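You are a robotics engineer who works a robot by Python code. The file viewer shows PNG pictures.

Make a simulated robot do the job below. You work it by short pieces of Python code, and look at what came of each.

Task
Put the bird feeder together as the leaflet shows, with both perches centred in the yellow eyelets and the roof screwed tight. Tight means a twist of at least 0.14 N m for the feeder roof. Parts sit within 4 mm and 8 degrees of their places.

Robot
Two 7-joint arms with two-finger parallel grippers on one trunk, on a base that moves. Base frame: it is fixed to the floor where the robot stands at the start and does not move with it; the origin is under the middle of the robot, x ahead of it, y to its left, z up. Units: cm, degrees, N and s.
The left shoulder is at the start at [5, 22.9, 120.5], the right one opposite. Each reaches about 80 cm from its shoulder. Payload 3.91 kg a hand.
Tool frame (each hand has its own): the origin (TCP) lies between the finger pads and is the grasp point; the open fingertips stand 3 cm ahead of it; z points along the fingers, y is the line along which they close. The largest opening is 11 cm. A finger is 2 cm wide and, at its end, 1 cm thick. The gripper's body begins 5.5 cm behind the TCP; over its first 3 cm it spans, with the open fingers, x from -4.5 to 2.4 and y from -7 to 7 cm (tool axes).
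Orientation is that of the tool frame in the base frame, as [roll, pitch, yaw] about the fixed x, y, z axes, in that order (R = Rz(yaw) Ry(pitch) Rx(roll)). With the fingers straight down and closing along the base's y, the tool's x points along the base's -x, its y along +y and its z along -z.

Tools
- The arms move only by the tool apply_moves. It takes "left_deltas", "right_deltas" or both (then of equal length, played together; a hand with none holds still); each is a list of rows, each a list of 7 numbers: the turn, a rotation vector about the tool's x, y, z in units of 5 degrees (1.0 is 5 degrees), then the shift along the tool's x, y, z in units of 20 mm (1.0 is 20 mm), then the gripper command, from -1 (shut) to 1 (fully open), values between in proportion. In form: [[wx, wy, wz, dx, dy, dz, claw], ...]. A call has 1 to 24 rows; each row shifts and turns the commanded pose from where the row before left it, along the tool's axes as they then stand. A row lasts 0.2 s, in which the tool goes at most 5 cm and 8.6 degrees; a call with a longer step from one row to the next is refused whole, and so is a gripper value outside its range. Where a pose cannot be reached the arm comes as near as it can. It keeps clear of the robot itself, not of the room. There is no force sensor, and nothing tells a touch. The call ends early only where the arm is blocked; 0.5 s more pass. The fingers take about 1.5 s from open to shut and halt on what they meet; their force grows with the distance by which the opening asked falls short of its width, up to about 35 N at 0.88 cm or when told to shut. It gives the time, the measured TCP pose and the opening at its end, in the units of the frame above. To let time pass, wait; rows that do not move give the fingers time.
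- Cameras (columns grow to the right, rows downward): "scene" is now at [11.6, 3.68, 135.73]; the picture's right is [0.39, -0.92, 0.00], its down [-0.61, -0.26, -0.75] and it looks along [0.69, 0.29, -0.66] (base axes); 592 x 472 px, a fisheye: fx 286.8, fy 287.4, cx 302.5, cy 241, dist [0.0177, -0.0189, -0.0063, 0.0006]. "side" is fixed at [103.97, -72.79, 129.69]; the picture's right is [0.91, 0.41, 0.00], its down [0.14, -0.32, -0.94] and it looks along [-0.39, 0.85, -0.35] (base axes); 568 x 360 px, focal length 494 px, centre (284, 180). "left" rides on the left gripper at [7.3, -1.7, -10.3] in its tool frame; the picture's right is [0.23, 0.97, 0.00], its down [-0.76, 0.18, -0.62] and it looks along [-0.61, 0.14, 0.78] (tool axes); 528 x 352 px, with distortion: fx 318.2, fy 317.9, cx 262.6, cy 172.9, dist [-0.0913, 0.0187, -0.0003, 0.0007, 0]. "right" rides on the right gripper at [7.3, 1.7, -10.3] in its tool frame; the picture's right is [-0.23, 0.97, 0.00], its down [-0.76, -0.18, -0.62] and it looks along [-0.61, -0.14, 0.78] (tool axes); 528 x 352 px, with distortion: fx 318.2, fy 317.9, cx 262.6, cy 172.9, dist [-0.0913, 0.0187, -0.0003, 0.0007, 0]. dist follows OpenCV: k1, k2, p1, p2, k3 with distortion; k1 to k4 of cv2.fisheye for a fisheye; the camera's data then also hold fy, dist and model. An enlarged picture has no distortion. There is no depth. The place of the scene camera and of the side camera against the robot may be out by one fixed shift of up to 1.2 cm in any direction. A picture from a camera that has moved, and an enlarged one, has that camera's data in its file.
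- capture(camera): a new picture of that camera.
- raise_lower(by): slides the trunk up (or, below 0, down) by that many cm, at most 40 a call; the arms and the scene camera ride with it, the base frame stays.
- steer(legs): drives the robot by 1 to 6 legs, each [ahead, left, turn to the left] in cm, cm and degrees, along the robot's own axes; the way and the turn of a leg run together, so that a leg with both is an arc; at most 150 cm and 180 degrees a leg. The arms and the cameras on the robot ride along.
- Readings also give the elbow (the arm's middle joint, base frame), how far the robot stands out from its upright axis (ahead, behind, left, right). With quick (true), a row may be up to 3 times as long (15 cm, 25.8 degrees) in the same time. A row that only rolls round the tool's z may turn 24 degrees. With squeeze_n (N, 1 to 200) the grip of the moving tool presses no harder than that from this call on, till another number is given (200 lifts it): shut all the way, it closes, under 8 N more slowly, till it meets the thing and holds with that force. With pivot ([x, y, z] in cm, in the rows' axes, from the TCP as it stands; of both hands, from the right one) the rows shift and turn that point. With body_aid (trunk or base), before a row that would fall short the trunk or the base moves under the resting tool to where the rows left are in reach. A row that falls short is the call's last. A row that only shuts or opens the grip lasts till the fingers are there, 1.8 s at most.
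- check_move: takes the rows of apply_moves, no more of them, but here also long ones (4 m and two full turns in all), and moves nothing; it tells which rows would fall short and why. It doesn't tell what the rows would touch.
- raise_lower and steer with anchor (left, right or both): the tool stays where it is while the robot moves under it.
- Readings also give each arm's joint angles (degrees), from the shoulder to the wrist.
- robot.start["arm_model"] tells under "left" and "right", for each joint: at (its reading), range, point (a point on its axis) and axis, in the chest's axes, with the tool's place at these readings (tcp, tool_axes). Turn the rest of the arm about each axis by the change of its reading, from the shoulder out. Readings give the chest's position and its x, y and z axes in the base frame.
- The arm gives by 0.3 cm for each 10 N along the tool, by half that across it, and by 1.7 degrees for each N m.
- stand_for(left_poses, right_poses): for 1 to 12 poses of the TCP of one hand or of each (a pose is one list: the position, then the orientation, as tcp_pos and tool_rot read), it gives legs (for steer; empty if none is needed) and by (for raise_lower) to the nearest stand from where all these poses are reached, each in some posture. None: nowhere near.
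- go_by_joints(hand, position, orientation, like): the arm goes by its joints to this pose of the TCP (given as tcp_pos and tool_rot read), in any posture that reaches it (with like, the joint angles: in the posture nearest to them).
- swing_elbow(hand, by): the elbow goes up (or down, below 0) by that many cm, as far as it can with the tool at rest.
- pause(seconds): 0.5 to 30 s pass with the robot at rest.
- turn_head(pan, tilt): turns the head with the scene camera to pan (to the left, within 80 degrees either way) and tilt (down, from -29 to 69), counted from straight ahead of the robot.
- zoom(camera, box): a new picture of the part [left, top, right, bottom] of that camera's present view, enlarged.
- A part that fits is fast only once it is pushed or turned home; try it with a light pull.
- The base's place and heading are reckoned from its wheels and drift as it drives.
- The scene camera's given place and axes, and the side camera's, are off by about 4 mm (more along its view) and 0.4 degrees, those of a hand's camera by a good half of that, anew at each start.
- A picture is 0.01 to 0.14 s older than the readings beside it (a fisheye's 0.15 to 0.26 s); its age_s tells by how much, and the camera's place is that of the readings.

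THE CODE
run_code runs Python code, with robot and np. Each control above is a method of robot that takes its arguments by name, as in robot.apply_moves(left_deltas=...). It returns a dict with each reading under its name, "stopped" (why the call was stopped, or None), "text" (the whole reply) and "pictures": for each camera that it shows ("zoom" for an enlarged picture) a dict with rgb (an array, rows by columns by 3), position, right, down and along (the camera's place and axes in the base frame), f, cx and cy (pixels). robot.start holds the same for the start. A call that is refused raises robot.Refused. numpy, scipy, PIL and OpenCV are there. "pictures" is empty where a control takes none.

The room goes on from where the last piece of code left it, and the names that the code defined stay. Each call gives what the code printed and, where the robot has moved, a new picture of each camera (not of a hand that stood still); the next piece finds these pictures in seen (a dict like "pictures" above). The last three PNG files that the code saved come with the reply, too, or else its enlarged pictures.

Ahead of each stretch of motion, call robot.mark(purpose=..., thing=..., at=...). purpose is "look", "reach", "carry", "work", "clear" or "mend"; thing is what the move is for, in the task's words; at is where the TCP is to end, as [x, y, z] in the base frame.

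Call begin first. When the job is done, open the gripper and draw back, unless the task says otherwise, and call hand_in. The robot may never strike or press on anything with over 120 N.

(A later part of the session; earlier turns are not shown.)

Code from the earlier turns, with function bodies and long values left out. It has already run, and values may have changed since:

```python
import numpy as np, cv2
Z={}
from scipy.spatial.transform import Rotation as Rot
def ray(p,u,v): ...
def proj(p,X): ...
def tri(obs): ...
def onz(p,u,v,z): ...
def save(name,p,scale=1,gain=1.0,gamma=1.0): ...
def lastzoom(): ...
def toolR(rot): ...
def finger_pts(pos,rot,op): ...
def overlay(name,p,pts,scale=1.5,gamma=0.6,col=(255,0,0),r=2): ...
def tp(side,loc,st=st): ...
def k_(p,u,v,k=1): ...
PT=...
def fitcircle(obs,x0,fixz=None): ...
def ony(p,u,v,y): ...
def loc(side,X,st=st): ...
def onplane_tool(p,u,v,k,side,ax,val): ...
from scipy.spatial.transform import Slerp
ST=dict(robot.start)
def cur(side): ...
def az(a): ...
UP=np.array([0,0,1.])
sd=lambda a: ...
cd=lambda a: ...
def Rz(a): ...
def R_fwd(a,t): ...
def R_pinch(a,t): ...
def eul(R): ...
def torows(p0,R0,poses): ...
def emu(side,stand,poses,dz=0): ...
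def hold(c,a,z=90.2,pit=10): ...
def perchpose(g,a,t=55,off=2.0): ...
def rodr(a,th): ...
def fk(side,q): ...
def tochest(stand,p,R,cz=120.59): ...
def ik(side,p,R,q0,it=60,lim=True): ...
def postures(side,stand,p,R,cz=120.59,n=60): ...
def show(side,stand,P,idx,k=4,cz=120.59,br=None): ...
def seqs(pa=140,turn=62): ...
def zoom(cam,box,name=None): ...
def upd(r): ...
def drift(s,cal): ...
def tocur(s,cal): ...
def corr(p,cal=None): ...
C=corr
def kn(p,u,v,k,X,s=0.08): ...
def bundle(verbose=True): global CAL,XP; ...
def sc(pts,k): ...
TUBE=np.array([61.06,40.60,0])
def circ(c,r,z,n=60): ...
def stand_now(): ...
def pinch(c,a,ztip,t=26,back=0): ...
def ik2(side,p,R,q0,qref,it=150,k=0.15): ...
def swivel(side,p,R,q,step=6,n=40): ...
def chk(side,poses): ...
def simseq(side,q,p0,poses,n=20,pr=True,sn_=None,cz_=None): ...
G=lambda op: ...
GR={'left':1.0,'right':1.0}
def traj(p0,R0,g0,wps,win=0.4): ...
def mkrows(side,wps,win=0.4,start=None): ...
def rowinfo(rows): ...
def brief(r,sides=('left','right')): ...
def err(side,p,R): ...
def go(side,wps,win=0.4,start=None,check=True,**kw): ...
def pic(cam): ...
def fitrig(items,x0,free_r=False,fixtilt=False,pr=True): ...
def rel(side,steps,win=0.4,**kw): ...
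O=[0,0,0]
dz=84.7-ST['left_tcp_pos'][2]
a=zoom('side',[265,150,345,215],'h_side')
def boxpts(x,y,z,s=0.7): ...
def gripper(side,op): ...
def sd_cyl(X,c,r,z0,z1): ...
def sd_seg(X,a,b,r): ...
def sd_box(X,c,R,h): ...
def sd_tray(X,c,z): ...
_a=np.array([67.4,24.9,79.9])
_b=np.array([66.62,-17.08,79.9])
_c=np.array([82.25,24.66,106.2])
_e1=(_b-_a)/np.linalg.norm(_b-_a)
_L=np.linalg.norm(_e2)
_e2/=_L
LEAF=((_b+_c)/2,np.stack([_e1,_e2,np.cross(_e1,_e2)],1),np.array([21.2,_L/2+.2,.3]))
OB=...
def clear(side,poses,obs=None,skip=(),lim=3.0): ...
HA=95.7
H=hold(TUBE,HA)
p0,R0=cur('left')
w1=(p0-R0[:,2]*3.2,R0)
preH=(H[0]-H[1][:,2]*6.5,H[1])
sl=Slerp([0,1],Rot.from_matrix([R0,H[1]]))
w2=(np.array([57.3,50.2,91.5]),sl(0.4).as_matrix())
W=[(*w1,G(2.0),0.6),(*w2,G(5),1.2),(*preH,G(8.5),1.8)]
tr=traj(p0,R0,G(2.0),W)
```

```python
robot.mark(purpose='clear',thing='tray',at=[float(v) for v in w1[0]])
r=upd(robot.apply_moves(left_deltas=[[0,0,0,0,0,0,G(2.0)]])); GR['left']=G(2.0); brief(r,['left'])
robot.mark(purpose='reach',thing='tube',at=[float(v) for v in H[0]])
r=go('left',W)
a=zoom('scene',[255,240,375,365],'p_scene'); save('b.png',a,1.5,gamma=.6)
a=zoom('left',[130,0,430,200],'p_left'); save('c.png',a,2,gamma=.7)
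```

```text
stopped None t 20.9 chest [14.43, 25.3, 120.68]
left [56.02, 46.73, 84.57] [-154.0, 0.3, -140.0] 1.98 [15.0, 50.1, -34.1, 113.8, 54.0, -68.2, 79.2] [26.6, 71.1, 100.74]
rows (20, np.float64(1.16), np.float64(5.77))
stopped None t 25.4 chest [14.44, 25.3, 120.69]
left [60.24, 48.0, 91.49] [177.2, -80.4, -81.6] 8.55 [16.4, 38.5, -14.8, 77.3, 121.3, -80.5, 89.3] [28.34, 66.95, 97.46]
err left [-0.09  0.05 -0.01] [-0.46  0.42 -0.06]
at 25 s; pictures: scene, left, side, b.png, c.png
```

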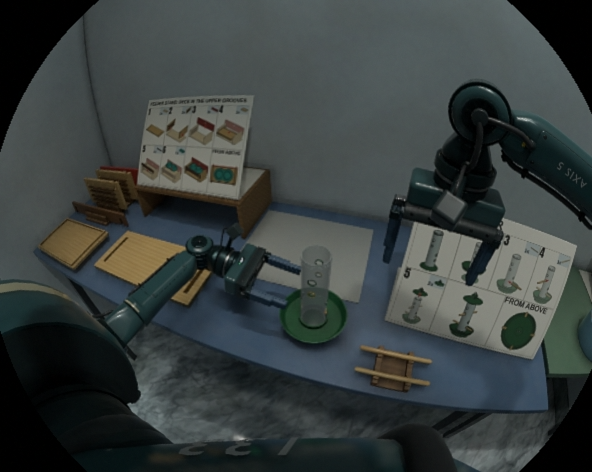

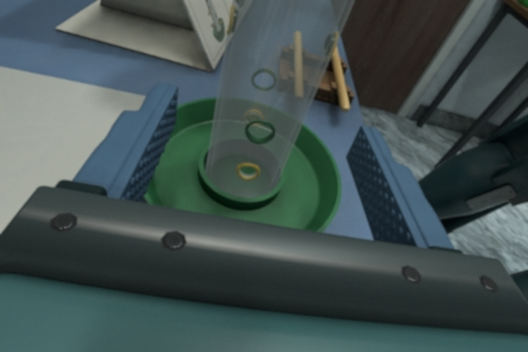

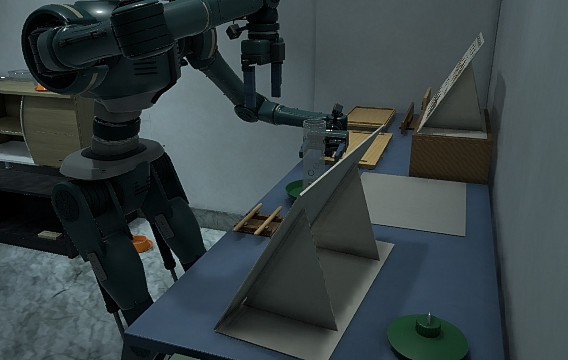

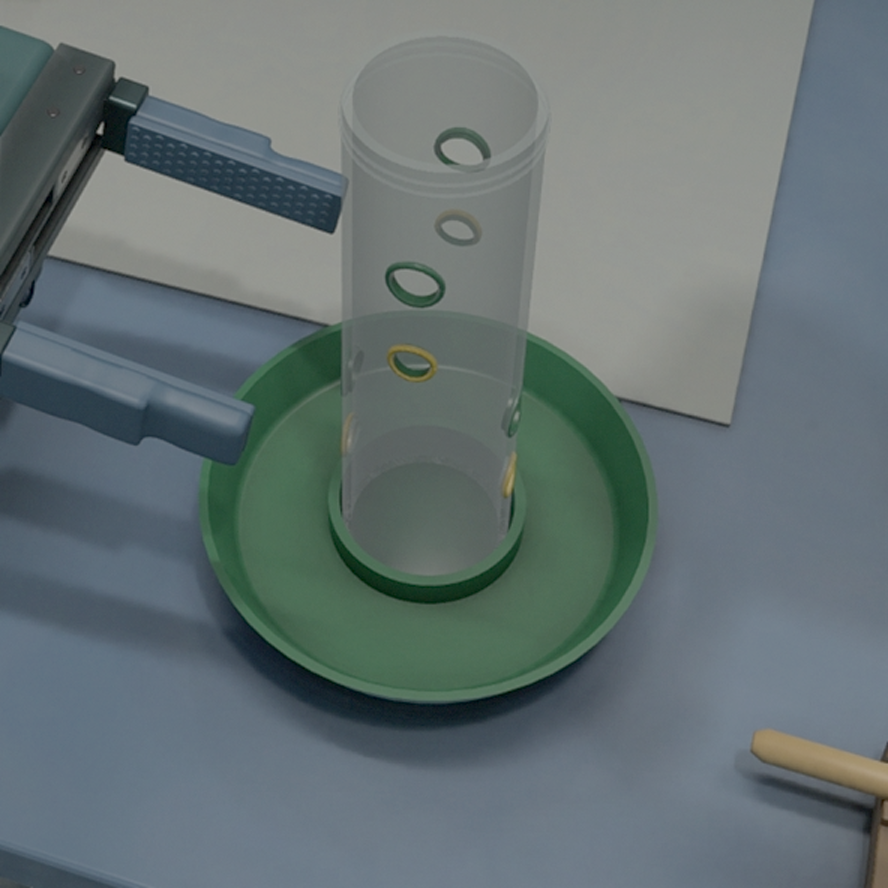

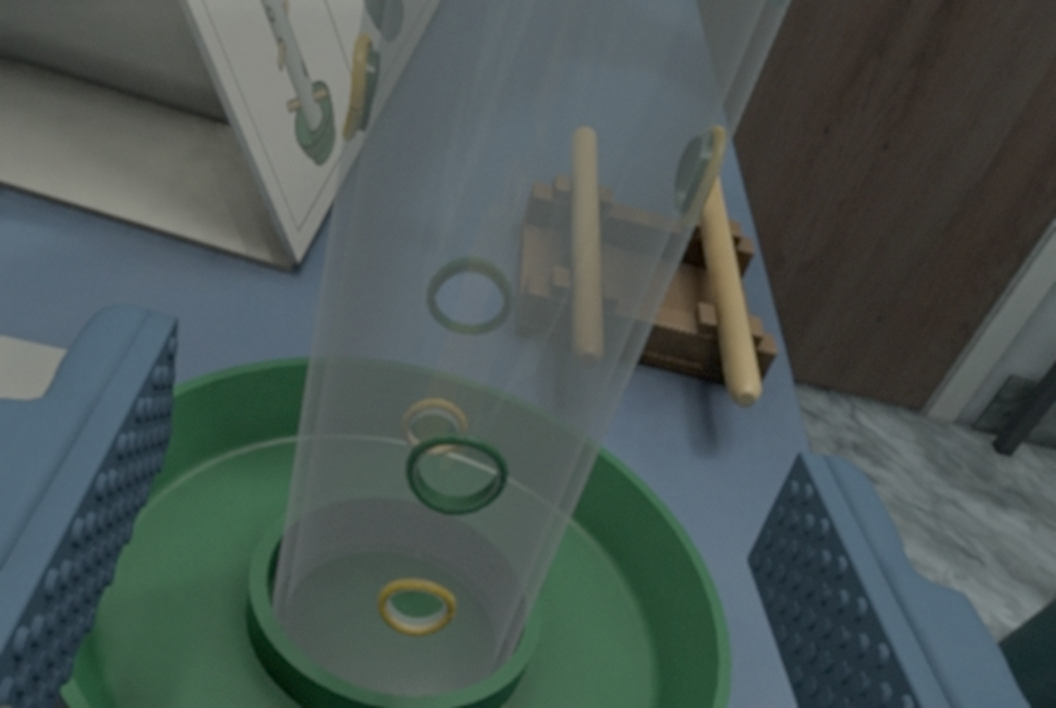

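```python
PL,PS=Z['p_left'],Z['p_scene']
PT['lyl']+=[k_(PL,417,606,2)]; PT['lyr']+=[k_(PL,435,426,2)]; PT['lgl']+=[k_(PL,457,475,2)]; PT['lgr']+=[k_(PL,470,295,2)]
PT['uyf']+=[k_(PL,353,87,2),k_(PS,458,227,1.5)]; PT['uyn']+=[k_(PL,709,168,2),k_(PS,412,363,1.5)]
PT['nearL']+=[k_(PL,746,398,2)]; PT['farL']+=[k_(PL,588,356,2)]; PT['farR']+=[k_(PL,584,133,2)]
op=ST['left_opening']/2
kn(PL,178,320,2,tp('left',[.95,-op,3.05],ST),.05); kn(PL,800,453,2,tp('left',[.95,op,3.05],ST),.05); kn(PL,748,557,2,tp('left',[-.95,op,3.05],ST),.05)
kn(PS,334,234,1.5,tp('left',[-.95,-op,3.05],ST)); kn(PS,343,198,1.5,tp('left',[.95,-op,3.05],ST))
bundle()
TUBE=np.r_[np.mean([XP[n] for n in('uyn','uyf','lyr','lyl','lgr','lgl')],0)[:2],0]; print(TUBE)
print('tube in left tool',loc('left',TUBE+UP*90.2,ST))
items=[(PS,sc([(199,500),(235,395),(300,338),(560,346),(630,415),(657,510),(620,625),(530,684),(430,700),(320,676),(240,610)],1.5),7.58,2.09),
(PL,sc([(200,378),(280,359),(620,462),(700,565),(731,670)],2),7.58,2.09)]
fitrig(items,[61,40.6,81.1])
```

```text
[[ 0.25 -0.05 -0.06  0.19  0.1   0.04]
 [ 0.03 -0.05  0.12  0.13 -0.33  0.23]
 [-0.   -0.23 -0.17 -0.29 -0.07  0.11]
 [ 0.22  0.25 -0.32 -0.15  0.12  0.79]] [ 0.24 -0.07  0.56 -0.03  0.2  -0.09 -0.   -0.   -0.   -0.    0.   -0.  ] rms 0.9
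nearR (array([53.24, 12.19, 82.32]), [0.15, 0.08, 0.29, 0.07, 0.07])
farR (array([58.47, 12.59, 82.35]), [0.07, 0.04, 0.03, 0.01, 0.06])
nearL (array([52.04, 28.06, 82.27]), [0.05, 0.07, 0.04, 0.03, 0.01])
farL (array([57.21, 28.46, 82.31]), [0.05, 0.07, 0.04, 0.04, 0.07])
uyn (array([58.25, 40.24, 93.48]), [0.06, 0.07, 0.1, 0.04, 0.06, 0.12, 0.02])
uyf (array([63.66, 40.83, 93.48]), [0.03, 0.08, 0.03, 0.02, 0.07, 0.01])
ugn (array([58.33, 40.26, 96.83]), [0.03, 0.04, 0.04, 0.02])
ugf (array([63.63, 40.82, 96.84]), [0.03, 0.08, 0.06, 0.05])
lgr (array([61.23, 37.88, 88.84]), [0.05, 0.04, 0.08, 0.04, 0.08, 0.06])
lgl (array([60.69, 43.24, 88.86]), [0.07, 0.1, 0.09, 0.09, 0.09, 0.07, 0.02])
lyr (array([61.23, 37.86, 85.52]), [0.04, 0.03, 0.1, 0.03, 0.06, 0.01])
lyl (array([60.69, 43.28, 85.48]), [0.05, 0.09, 0.04, 0.12, 0.04, 0.09, 0.03])
sheetNL (array([66.84, 67.84, 80.2 ]), [0.07, 0.08, 0.08, 0.08])
sheetNR (array([70.16, 32.11, 80.1 ]), [0.04, 0.04, 0.01])
tabR (array([ 53.29, -22.84,  79.76]), [0.15, 0.16, 0.11])
leafBR (array([ 66.43, -16.88,  80.48]), [0.04, 0.02, 0.06])
leafTL (array([ 81.96,  24.62, 106.39]), [0.05, 0.05])
boardNR (array([69.65, 71.38, 81.65]), [0.13, 0.13, 0.03])
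[60.96607682 40.5537794   0.        ]
tube in left tool [-0.03 -0.    7.59]
c [61.09 40.55 81.45] tilt [ 0.61 -0.25] d {(7.58, 2.09): [0.0, -0.0]} rms 0.039
at 25 s; pictures: none, as the robot has not moved
```

```python
ZT=79.8
OB['table']=lambda X:sd_box(X,np.array([77,50,78.3]),Rz(5),np.array([30,75,1.5]))
OB['tube']=lambda X:sd_cyl(X,TUBE,2.8,79.8,101.5); OB['tray']=lambda X:sd_tray(X,TUBE,81.4)
OB['rack']=lambda X:sd_box(X,np.array([55.25,20.3,81.0]),Rz(4.6),np.array([4.3,4.0,1.3]))
H=hold(TUBE,HA,z=90.4)
r=go('left',[(*H,G(7.2),1.3)])
a=pic('left')
r=upd(robot.apply_moves(left_deltas=[[0,0,0,0,0,0,-1]],squeeze_n=22)); GR['left']=-1; brief(r,['left']); err('left',*H)
a=zoom('scene',[255,240,375,365],'q_scene'); save('b.png',a,1.5,gamma=.6)
a=zoom('left',[100,20,430,240],'q_left'); save('c.png',a,2,gamma=.7)
a=zoom('side',[275,115,355,200],'q_side'); save('a.png',a,2,gamma=.6)
```

```text
rows (9, np.float64(0.95), np.float64(0.09))
stopped None t 27.5 chest [14.44, 25.3, 120.69]
left [60.89, 41.6, 90.59] [-178.9, -79.6, -85.5] 7.21 [17.4, 33.1, -19.1, 80.7, 115.8, -73.5, 91.8] [29.28, 64.54, 96.13]
err left [0.02 0.07 0.02] [ 0.42 -0.16 -0.12]
stopped None t 28.7 chest [14.44, 25.3, 120.69]
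left [60.87, 41.46, 90.58] [-179.0, -79.7, -85.3] 5.47 [17.4, 33.1, -19.1, 80.9, 115.8, -73.5, 91.9] [29.28, 64.54, 96.13]
err left [ 0.   -0.07  0.01] [ 0.31 -0.15 -0.02]
at 29 s; pictures: scene, left, side, b.png, c.png, a.png
```

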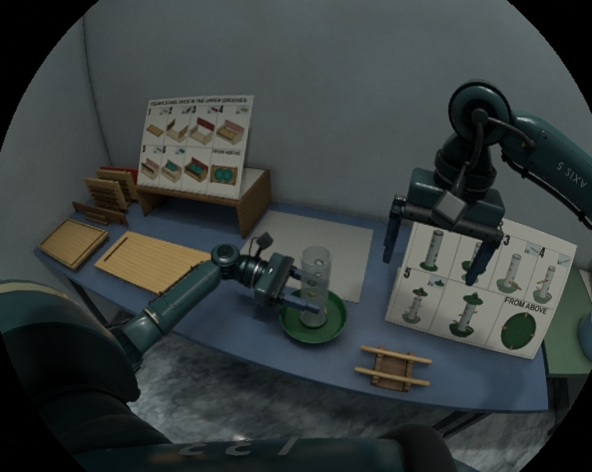

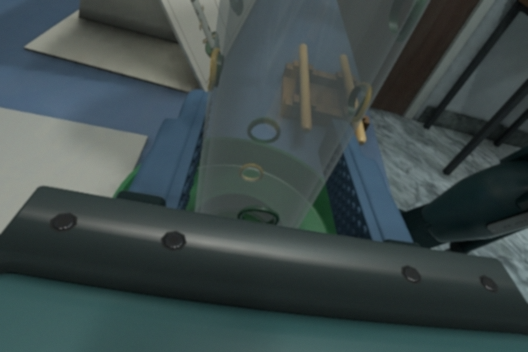

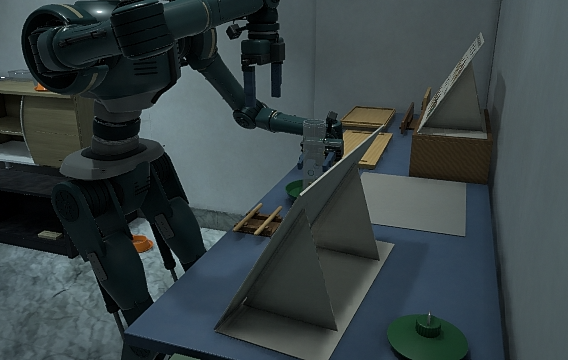

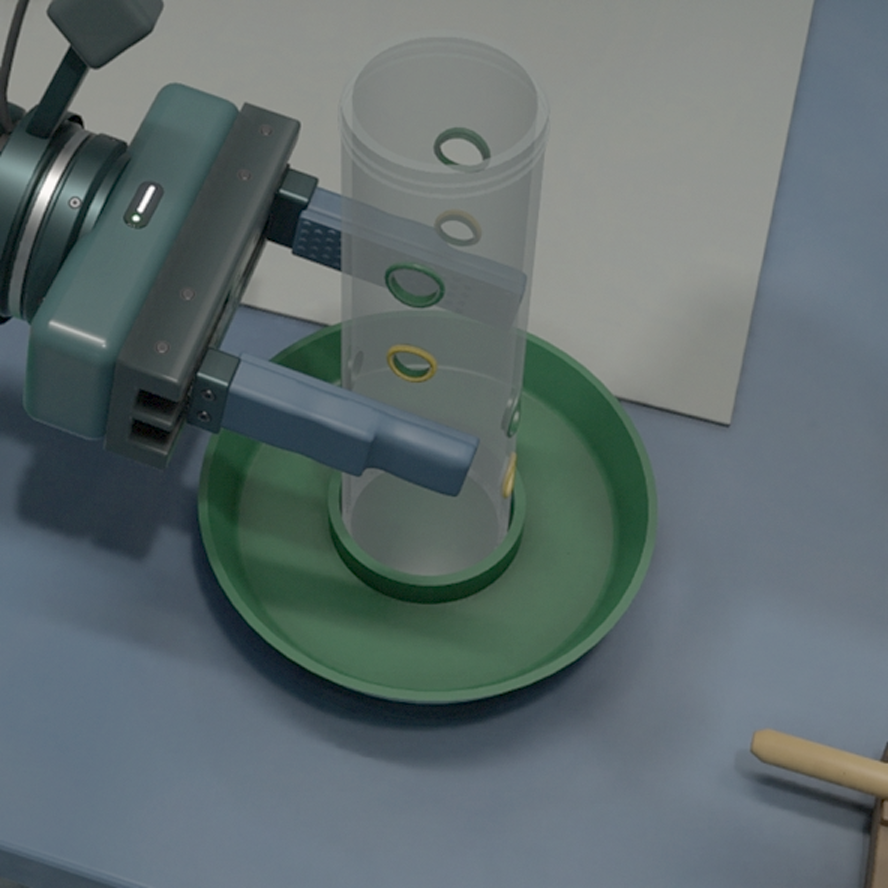

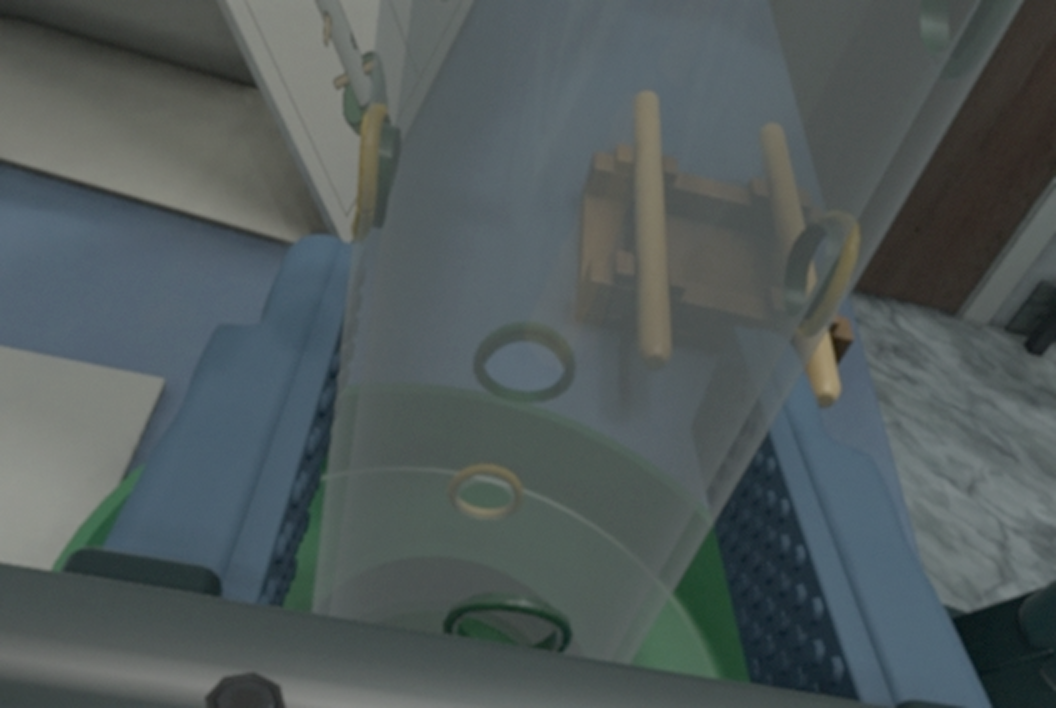

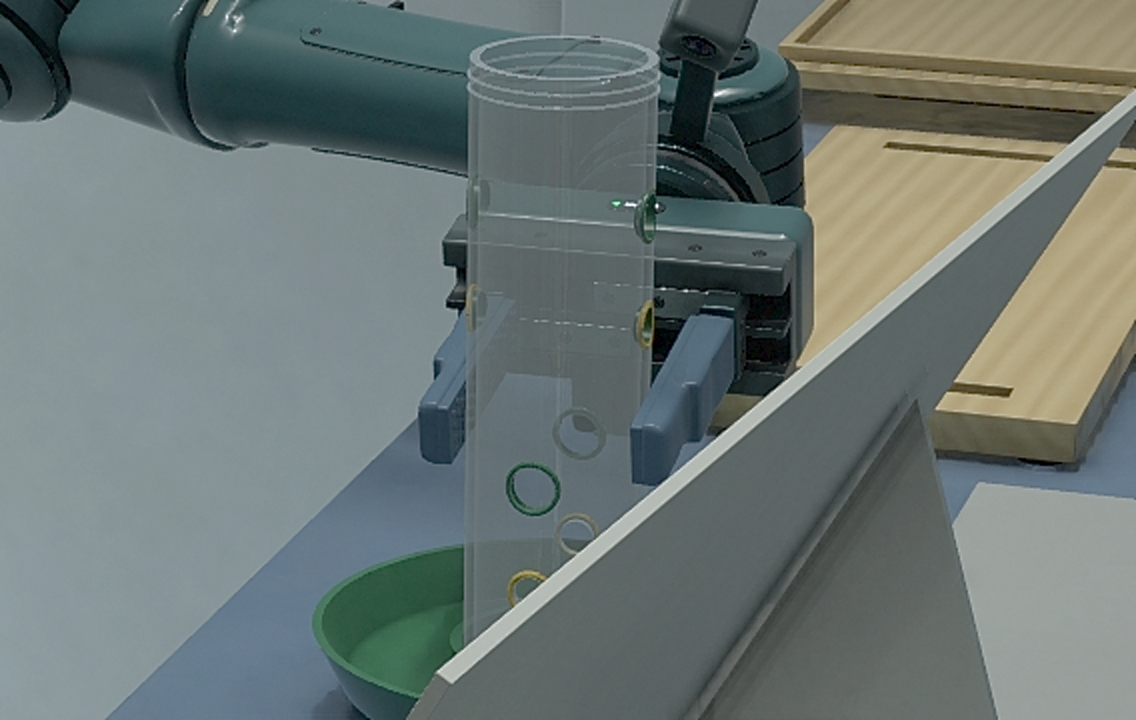

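```python
def perchgrip(R_end,L_end,t=55,d=1.7):
    u=(L_end-R_end); a=np.degrees(np.arctan2(u[1],u[0])); g=R_end+az(a)*d; g[2]=(R_end[2]+L_end[2])/2
    return perchpose(g,a,t),a
GP,pa=perchgrip(XP['farR'].copy(),XP['farL'].copy()); print(GP[0],pa)
preP=(GP[0]+UP*4.5-az(pa)*1.5,GP[1])
p0,R0=cur('right'); print(np.degrees(Rot.from_matrix(R0.T@GP[1]).magnitude()))
sl=Slerp([0,1],Rot.from_matrix([R0,GP[1]]))
W=[(np.array([56.5,15.5,99]),sl(.62).as_matrix(),G(4),1.7),(*preP,G(3.5),1.3)]
tr=traj(p0,R0,1,W); clear('right',tr,lim=6); rows=torows(p0,R0,tr); print(rowinfo(rows)); print(robot.check_move(right_deltas=rows)['text'])
ins0=perchpose(TUBE-az(HA)*18.5+UP*85.5,HA); ins1=perchpose(TUBE-az(HA)*6.3+UP*85.5,HA)
clear('right',[(*GP,G(3.5)),(*ins0,G(1)),(*ins1,G(1))],lim=6)
print(chk('right',[W[0][:2],preP,GP,(GP[0]+UP*4,GP[1]),ins0,ins1]))
simseq('right',ST['right_joint angles'],(p0,R0),[W[0][:2],preP,GP,ins0,ins1]);
```

```text
[58.46560991 12.64435053 83.47330876] 94.56288392171312
98.58355284909875
{('finger', 'table'): (5.58, 16), ('finger', 'rack'): (4.6, 16)}
(17, np.float64(1.85), np.float64(7.19))
every row is in reach
{('finger', 'table'): (1.08, 0), ('finger', 'tube'): (2.05, 2), ('finger', 'tray'): (1.17, 2), ('finger', 'leaflet'): (4.43, 1), ('finger', 'rack'): (0.8, 0), ('body', 'table'): (3.37, 0), ('body', 'leaflet'): (1.99, 1), ('body', 'rack'): (4.27, 2), ('wrist', 'leaflet'): (5.36, 1)}
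every row is in reach
    [ 73.  45. -80. 101. -70.  72. -80.] 0.0 [ 42. -18. 114.]
    [ 52.  51. -76.  89. -55.  53. -85.] 0.0 [ 36. -21. 108.]
    [ 48.  46. -77.  83. -55.  51. -89.] 0.0 [ 37. -19. 106.]
    [ 56.  33. -79.  75. -58.  52. -81.] 0.0 [ 42. -13. 106.]
    [ 59.  18. -84.  72. -65.  43. -70.] 0.0 [ 45.  -6. 105.]
at 29 s; pictures: scene, side
```

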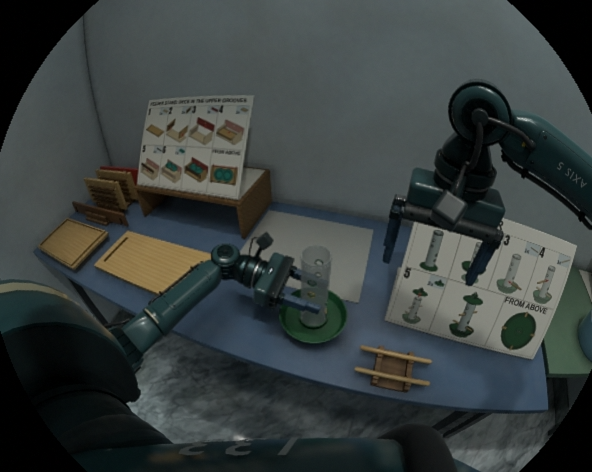

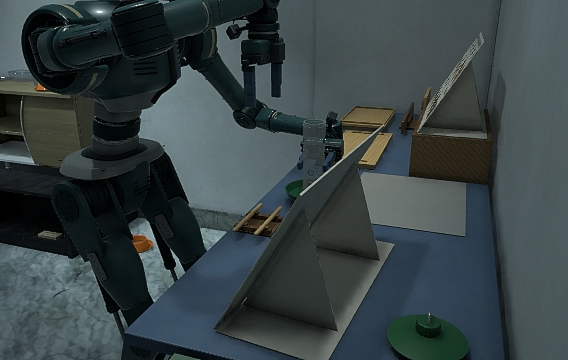

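```python
robot.mark(purpose='reach',thing='perch',at=[float(v) for v in GP[0]])
r=go('right',W)
pr=pic('right'); overlay('a.png',C(pr),np.vstack([XP['farR'],XP['farL'],XP['nearR'],XP['nearL'],finger_pts(ST['right_tcp_pos'],ST['right_tool_rot'],ST['right_opening'])]),2,.6)
a=zoom('scene',[365,330,485,450],'g_scene'); overlay('b.png',C(a),np.vstack([XP['farR'],XP['nearR'],finger_pts(ST['right_tcp_pos'],ST['right_tool_rot'],ST['right_opening'])]),1.5,.6)
```

```text
rows (17, np.float64(1.85), np.float64(7.19))
stopped None t 32.5 chest [14.44, 25.3, 120.68]
right [58.36, 11.08, 88.06] [180.0, -55.2, 94.4] 3.45 [51.6, 51.2, -75.3, 89.1, -55.3, 53.6, -84.5] [35.79, -20.69, 108.04]
err right [-0.22 -0.07  0.09] [ 0.2   0.02 -0.16]
at 32 s; pictures: scene, right, side, a.png, b.png
```

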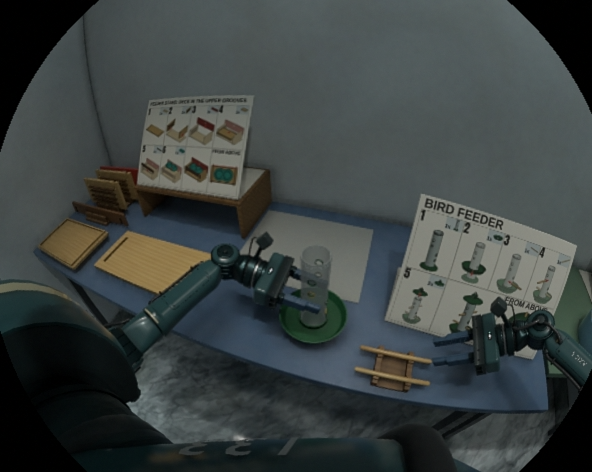

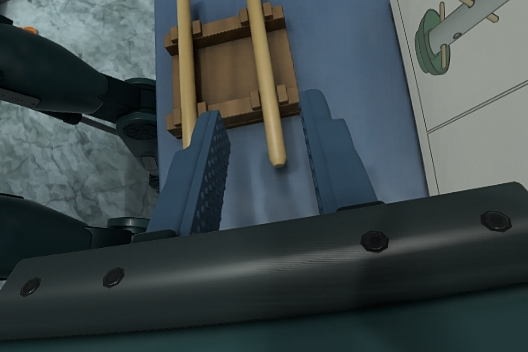

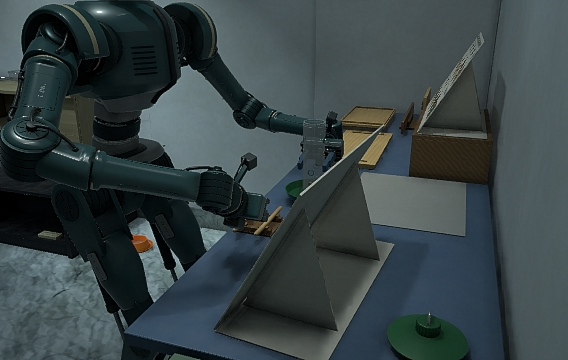

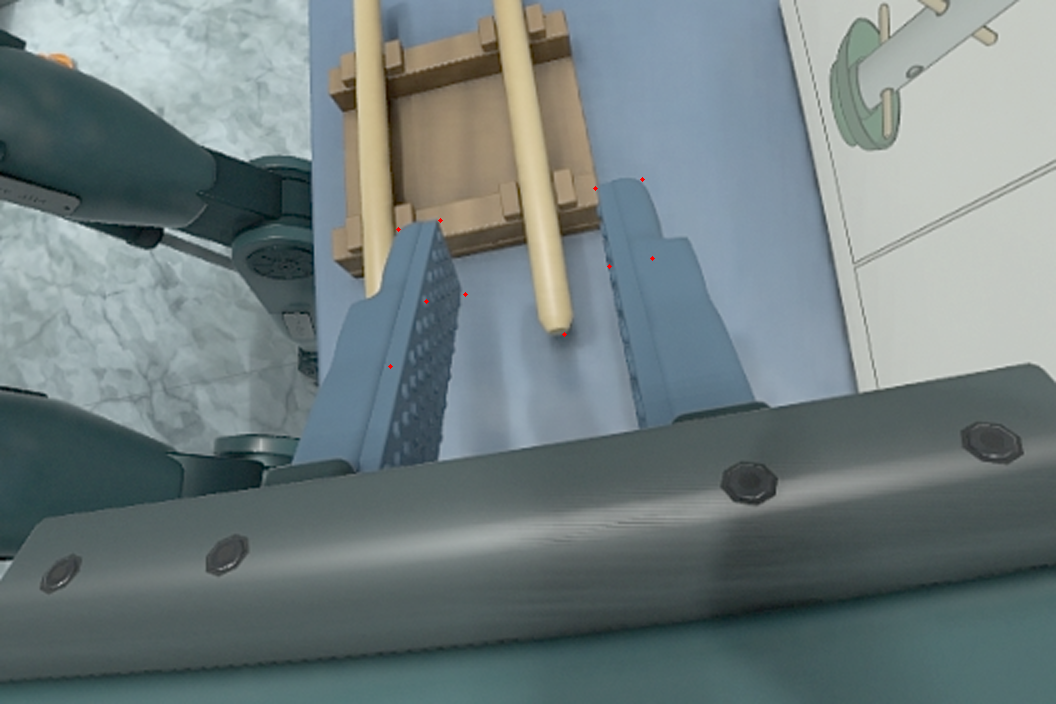

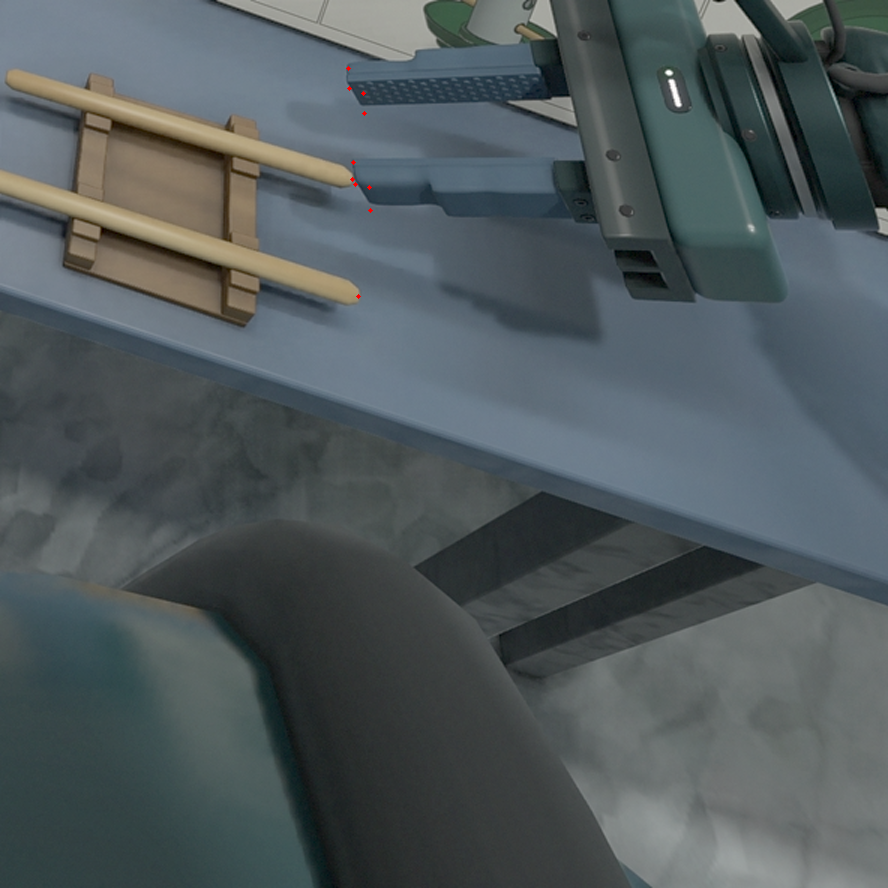

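```python
PT['farR']+=[k_(pr,557,331,2)]
op=ST['right_opening']/2
kn(pr,437,221,2,tp('right',[.95,-op,3.05],ST),.05); kn(pr,598,186,2,tp('right',[.95,op,3.05],ST),.05); kn(pr,461,285,2,tp('right',[-.95,-op,3.05],ST),.05)
kn(Z['g_scene'],361,105,1.5,tp('right',[-.95,op,3.05],ST)); kn(Z['g_scene'],353,159,1.5,tp('right',[.95,-op,3.05],ST))
bundle(False)
for n in('farR','farL','nearR','nearL','lyr','lyl'): print(n,tri([(C(p),u,v) for p,u,v in PT[n]]))
dR=onz(C(pr),*k_(pr,557,331,2)[1:],XP['farR'][2]); print(dR)
fR=XP['farR'].copy(); fR[0]=(fR[0]+dR[0])/2
GP,pa=perchgrip(fR,XP['farL'].copy()); print(GP[0],pa)
r=go('right',[(GP[0]+UP*1.5,GP[1],G(2.6),0.7),(*GP,G(2.4),0.6)])
r=upd(robot.apply_moves(right_deltas=[[0,0,0,0,0,0,-1]],squeeze_n=25)); GR['right']=-1; brief(r,['right']); err('right',*GP)
a=zoom('scene',[348,325,468,420],'g_scene'); save('b.png',a,1.5,gamma=.6)
```

```text
[[ 0.22 -0.03 -0.01  0.18  0.08  0.04]
 [ 0.04 -0.03  0.13  0.11 -0.29  0.22]
 [-0.   -0.22 -0.12 -0.28 -0.06  0.1 ]
 [ 0.31  0.19 -0.39 -0.07  0.17  0.81]] [ 0.21 -0.06  0.59 -0.01  0.18 -0.05  0.    0.    0.   -0.   -0.    0.  ] rms 0.96
farR (array([58.39, 12.62, 82.36]), [0.06, 0.06, 0.03, 0.03, 0.03, 0.08])
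farL (array([57.17, 28.47, 82.3 ]), [0.04, 0.07, 0.06, 0.04, 0.08])
nearR (array([53.19, 12.21, 82.32]), [0.14, 0.08, 0.29, 0.07, 0.08])
nearL (array([52.01, 28.07, 82.26]), [0.04, 0.07, 0.05, 0.03, 0.01])
lyr (array([61.21, 37.87, 85.52]), [0.04, 0.03, 0.1, 0.04, 0.06, 0.01])
lyl (array([60.67, 43.29, 85.48]), [0.05, 0.09, 0.03, 0.12, 0.04, 0.09, 0.03])
[58.32 12.67 82.36]
[58.35511242 12.67183651 83.47348956] 94.29837027558516
rows (9, np.float64(0.93), np.float64(0.06))
stopped None t 34.4 chest [14.44, 25.31, 120.68]
right [58.54, 12.69, 83.68] [179.8, -54.8, 94.7] 2.42 [48.1, 46.0, -76.1, 83.4, -56.7, 51.3, -88.3] [36.67, -18.63, 105.51]
err right [0.18 0.02 0.21] [-0.19 -0.13  0.24]
stopped None t 35.6 chest [14.44, 25.31, 120.68]
right [58.52, 12.69, 83.65] [179.8, -54.8, 94.6] 0.88 [48.1, 46.0, -76.1, 83.4, -56.8, 51.3, -88.3] [36.67, -18.63, 105.51]
err right [0.16 0.02 0.18] [-0.19 -0.13  0.14]
at 36 s; pictures: scene, right, side, b.png
```

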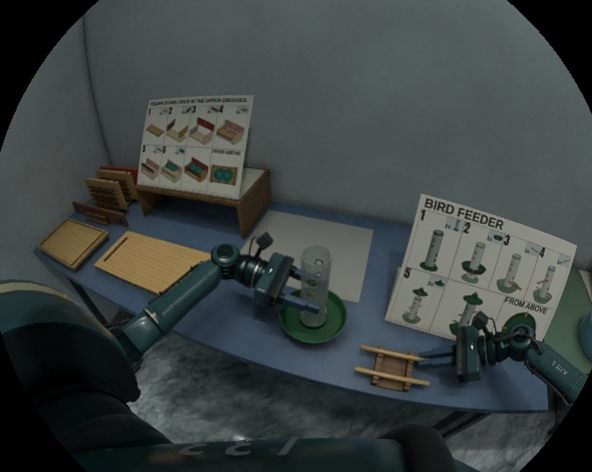

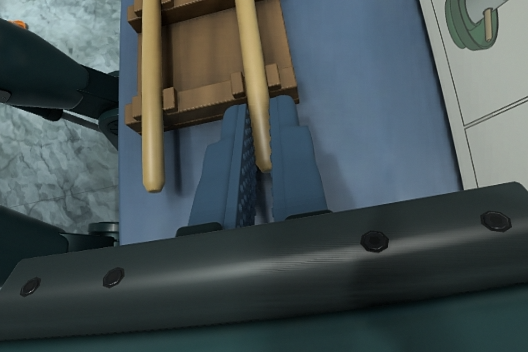

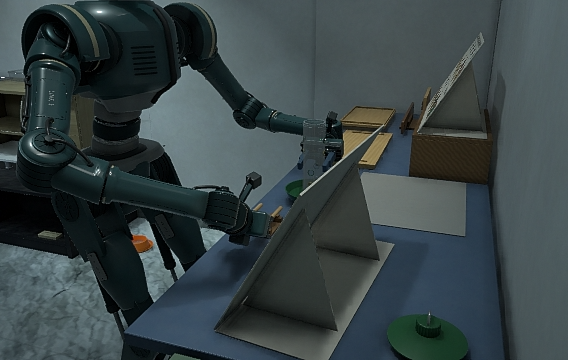

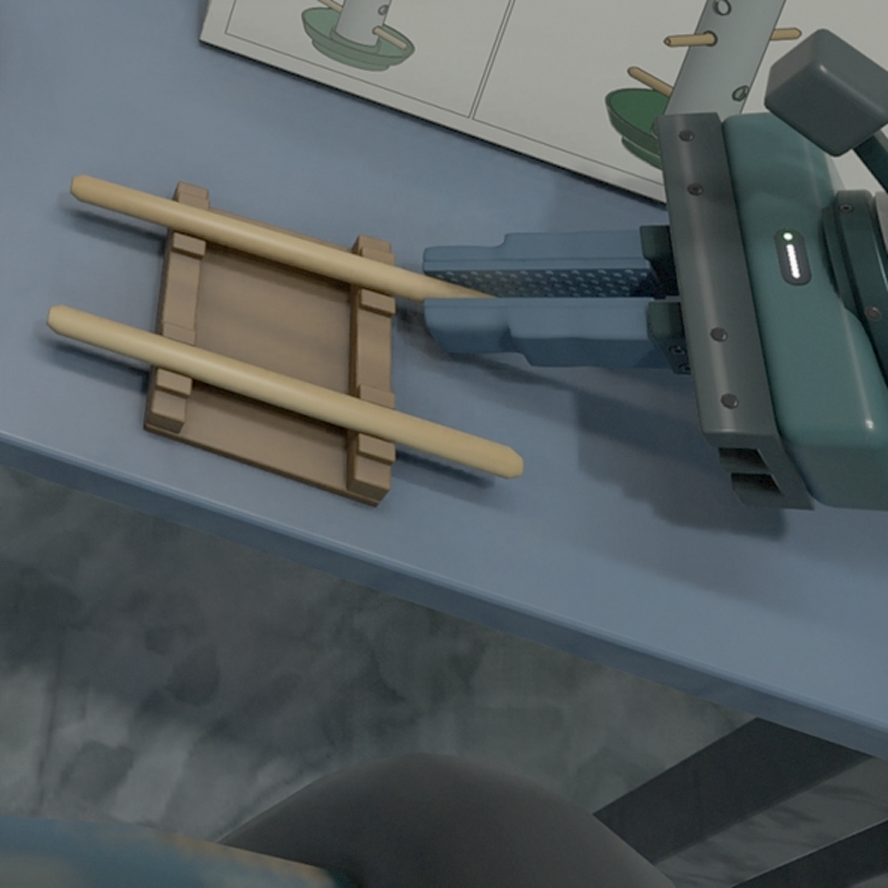

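```python
TUBE=np.r_[np.mean([XP[n] for n in('uyn','uyf','lyr','lyl','lgr','lgl')],0)[:2],0]
p0,R0=cur('right'); a0=np.degrees(np.arctan2(R0[1,2],R0[0,2]))
tip=XP['farL'].copy(); tl=R0.T@(tip-p0); print('tip in tool',tl); tl[1]=0
E=TUBE-az(HA)*2.75+UP*85.5
Rt=Rz(HA-a0)@R0; pt=E-az(HA)*1.0-Rt@tl; print(pt,E)
robot.mark(purpose='carry',thing='perch',at=[float(v) for v in pt+az(HA)*11.75])
W=[(p0+UP*3.0,R0,-1,0.6),(pt-az(HA)*2.5+UP*0.5,Rt,-1,1.1),(pt,Rt,-1,0.8)]
clear('right',traj(p0,R0,-1,W),lim=3)
r=go('right',W)
a=zoom('scene',[300,285,380,365],'i_scene'); save('b.png',a,1.5,gamma=.6)
a=zoom('left',[190,95,325,185],'i_left'); save('c.png',a,2,gamma=.7)
a=zoom('side',[285,160,335,200],'i_side'); save('a.png',a,2,gamma=.6)
```

```text
tip in tool [ 8.03032742 -0.13027664 13.73416345]
[62.9183602  21.06182769 86.85482633] [61.22497432 37.82827517 85.5       ]
{('finger', 'table'): (1.49, 0), ('finger', 'rack'): (0.96, 0), ('body', 'leaflet'): (2.15, 10)}
rows (15, np.float64(1.32), np.float64(0.24))
stopped None t 38.9 chest [14.58, 25.35, 120.46]
right [62.8, 21.06, 86.72] [179.8, -54.7, 95.7] 0.88 [56.6, 33.0, -79.2, 76.0, -59.4, 51.2, -79.6] [42.23, -12.64, 105.7]
err right [-0.12 -0.   -0.13] [-0.1  -0.01 -0.24]
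at 39 s; pictures: scene, right, side, b.png, c.png, a.png
```

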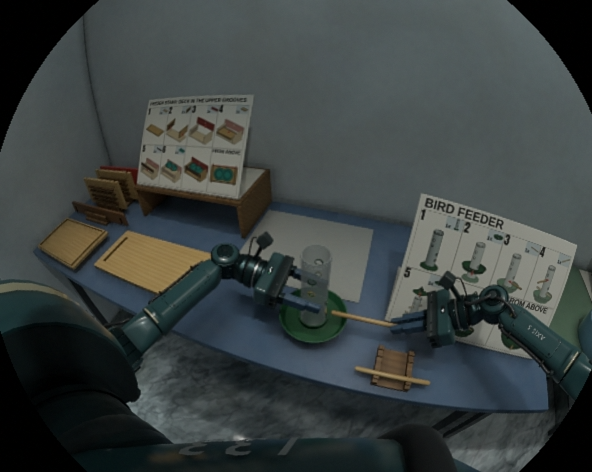

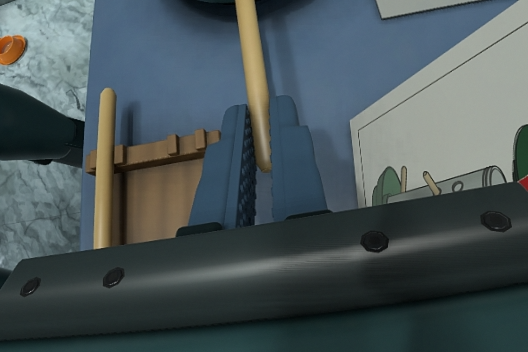

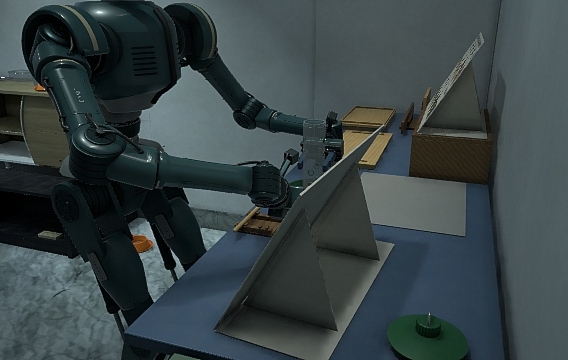

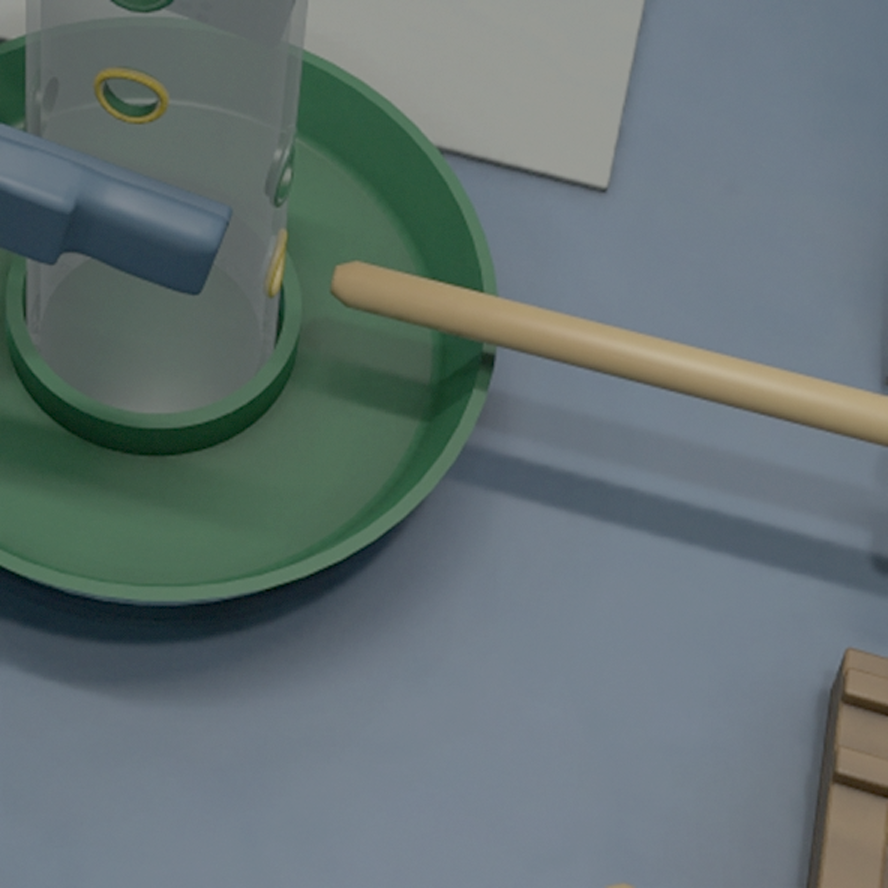

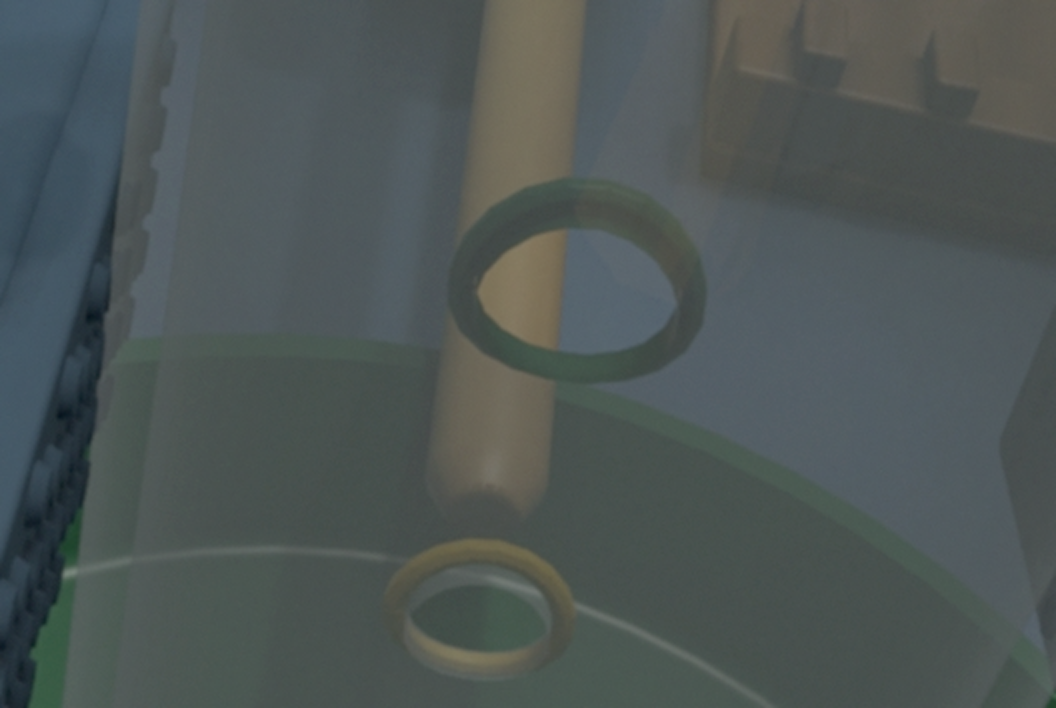

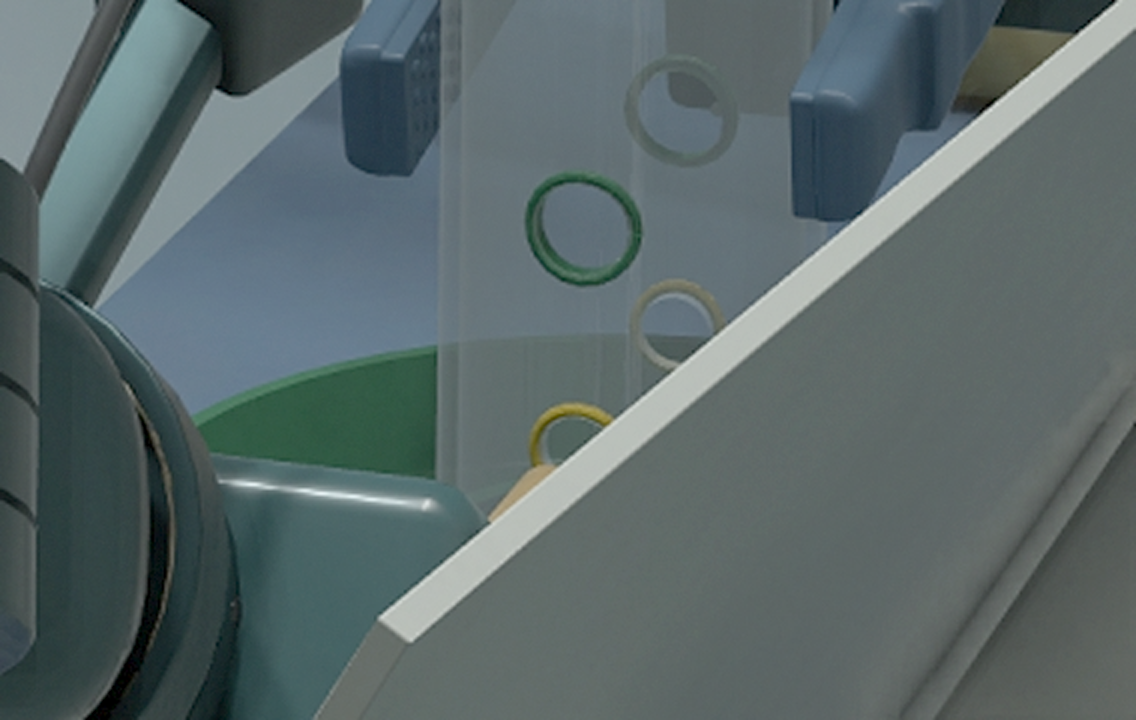

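```python
IS,IL,ID=Z['i_scene'],Z['i_left'],Z['i_side']
def T(*obs): 
    X,e=tri([(C(p),u,v) for p,u,v in obs]); return X,e
eye,e1=T(k_(IL,480,604,2),k_(IS,278,262,1.5)); tip,e2=T(k_(IL,486,510,2),k_(IS,334,280,1.5)); print(eye,e1,tip,e2)
def axis_from(*lines):
    N=[];D=[]
    for p,a,b,k in lines:
        o,d1=ray(C(p),*k_(p,*a,k)[1:]); o,d2=ray(C(p),*k_(p,*b,k)[1:]); n=np.cross(d1,d2); n/=np.linalg.norm(n); N.append(n); D.append(n@o)
    N=np.array(N); u=np.linalg.svd(N)[2][-1]; return u,N,np.array(D)
def perch_mid(p,box,k=1,n=12,horizontal=True):
    "centre line of the wood-coloured rod within box"
    im=p['rgb'].astype(float); w=(im[...,0]-im[...,2]); x0,y0,x1,y1=[int(v/k) for v in box]; sub=w[y0:y1,x0:x1]; pts=[]
    for i in (np.linspace(0,sub.shape[1]-1,n) if horizontal else np.linspace(0,sub.shape[0]-1,n)).astype(int):
        l=sub[:,i] if horizontal else sub[i]; th=(np.median(np.sort(l)[:len(l)//2])*0.65+l.max()*0.35); j=np.where(l>th)[0]
        c=(j.min()+j.max())/2; pts.append((x0+i,y0+c,j.max()-j.min()) if horizontal else (x0+c,y0+i,j.max()-j.min()))
    return np.array(pts)
print(perch_mid(IS,(520,280,885,470),1.5,8)*1.5); print(perch_mid(IL,(400,0,620,460),2,10,False)*2)
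u,N,Dd=axis_from((IS,(370,287),(880,416),1.5),(IL,(489,450),(535,5),2)); u*=np.sign(u[1]); print('az',np.degrees(np.arctan2(u[1],u[0])),'el',np.degrees(np.arcsin(u[2])))
d=eye-tip; print('along',d@az(HA),'lateral(left+)',d@az(HA+90),'z',d[2])
```

```text
[61.24 37.86 85.49] [0.02, 0.02] [61.37 36.65 85.29] [0.01, 0.01]
[[519.   324.75  46.5 ]
 [570.   339.    48.  ]
 [622.5  351.75  46.5 ]
 [675.   366.    48.  ]
 [726.   379.5   48.  ]
 [778.5  392.25  49.5 ]
 [831.   405.75  49.5 ]
 [883.5  419.25  49.5 ]]
[[536.   0.  96.]
 [530.  50. 100.]
 [524. 100. 104.]
 [520. 152. 104.]
 [537. 202. 150.]
 [531. 254.  66.]
 [519. 304.  82.]
 [467. 356.  50.]
 [495. 406. 114.]
 [491. 458. 114.]]
az 95.49857355472452 el -0.320581437189102
along 1.2169288071197573 lateral(left+) 0.009180326905151729 z 0.19999999999998863
at 39 s; pictures: none, as the robot has not moved
```

```python
robot.mark(purpose='work',thing='perch',at=[float(v) for v in cur('right')[0]+az(HA)*11.95+UP*.2])
u=az(95.6)
r=rel('right',[(u*0.5+UP*.19,O,-1,0.5),(u*2.2+UP*.19,O,-1,1.2),(u*5.4+UP*.17,O,-1,1.5)])
print('left',r['left_tcp_pos'],r['left_tool_rot'])
a=zoom('scene',[280,275,360,355],'i_scene'); save('b.png',a,1.5,gamma=.6)
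a=zoom('left',[170,115,335,225],'i_left'); save('c.png',a,2,gamma=.7)
a=pic('right'); save('a.png',a,1.5,gamma=.7)
```

```text
rows (18, np.float64(0.43), np.float64(0.0))
stopped None t 42.8 chest [14.58, 25.35, 120.46]
right [62.37, 26.24, 86.67] [180.0, -54.8, 95.7] 0.88 [57.6, 26.9, -81.3, 75.6, -62.9, 47.0, -73.9] [43.64, -9.83, 105.29]
err right [ 0.1  -0.19 -0.22] [0.09 0.12 0.16]
left [60.87, 41.47, 90.58] [-179.1, -79.8, -85.1]
at 43 s; pictures: scene, right, side, b.png, c.png, a.png
```

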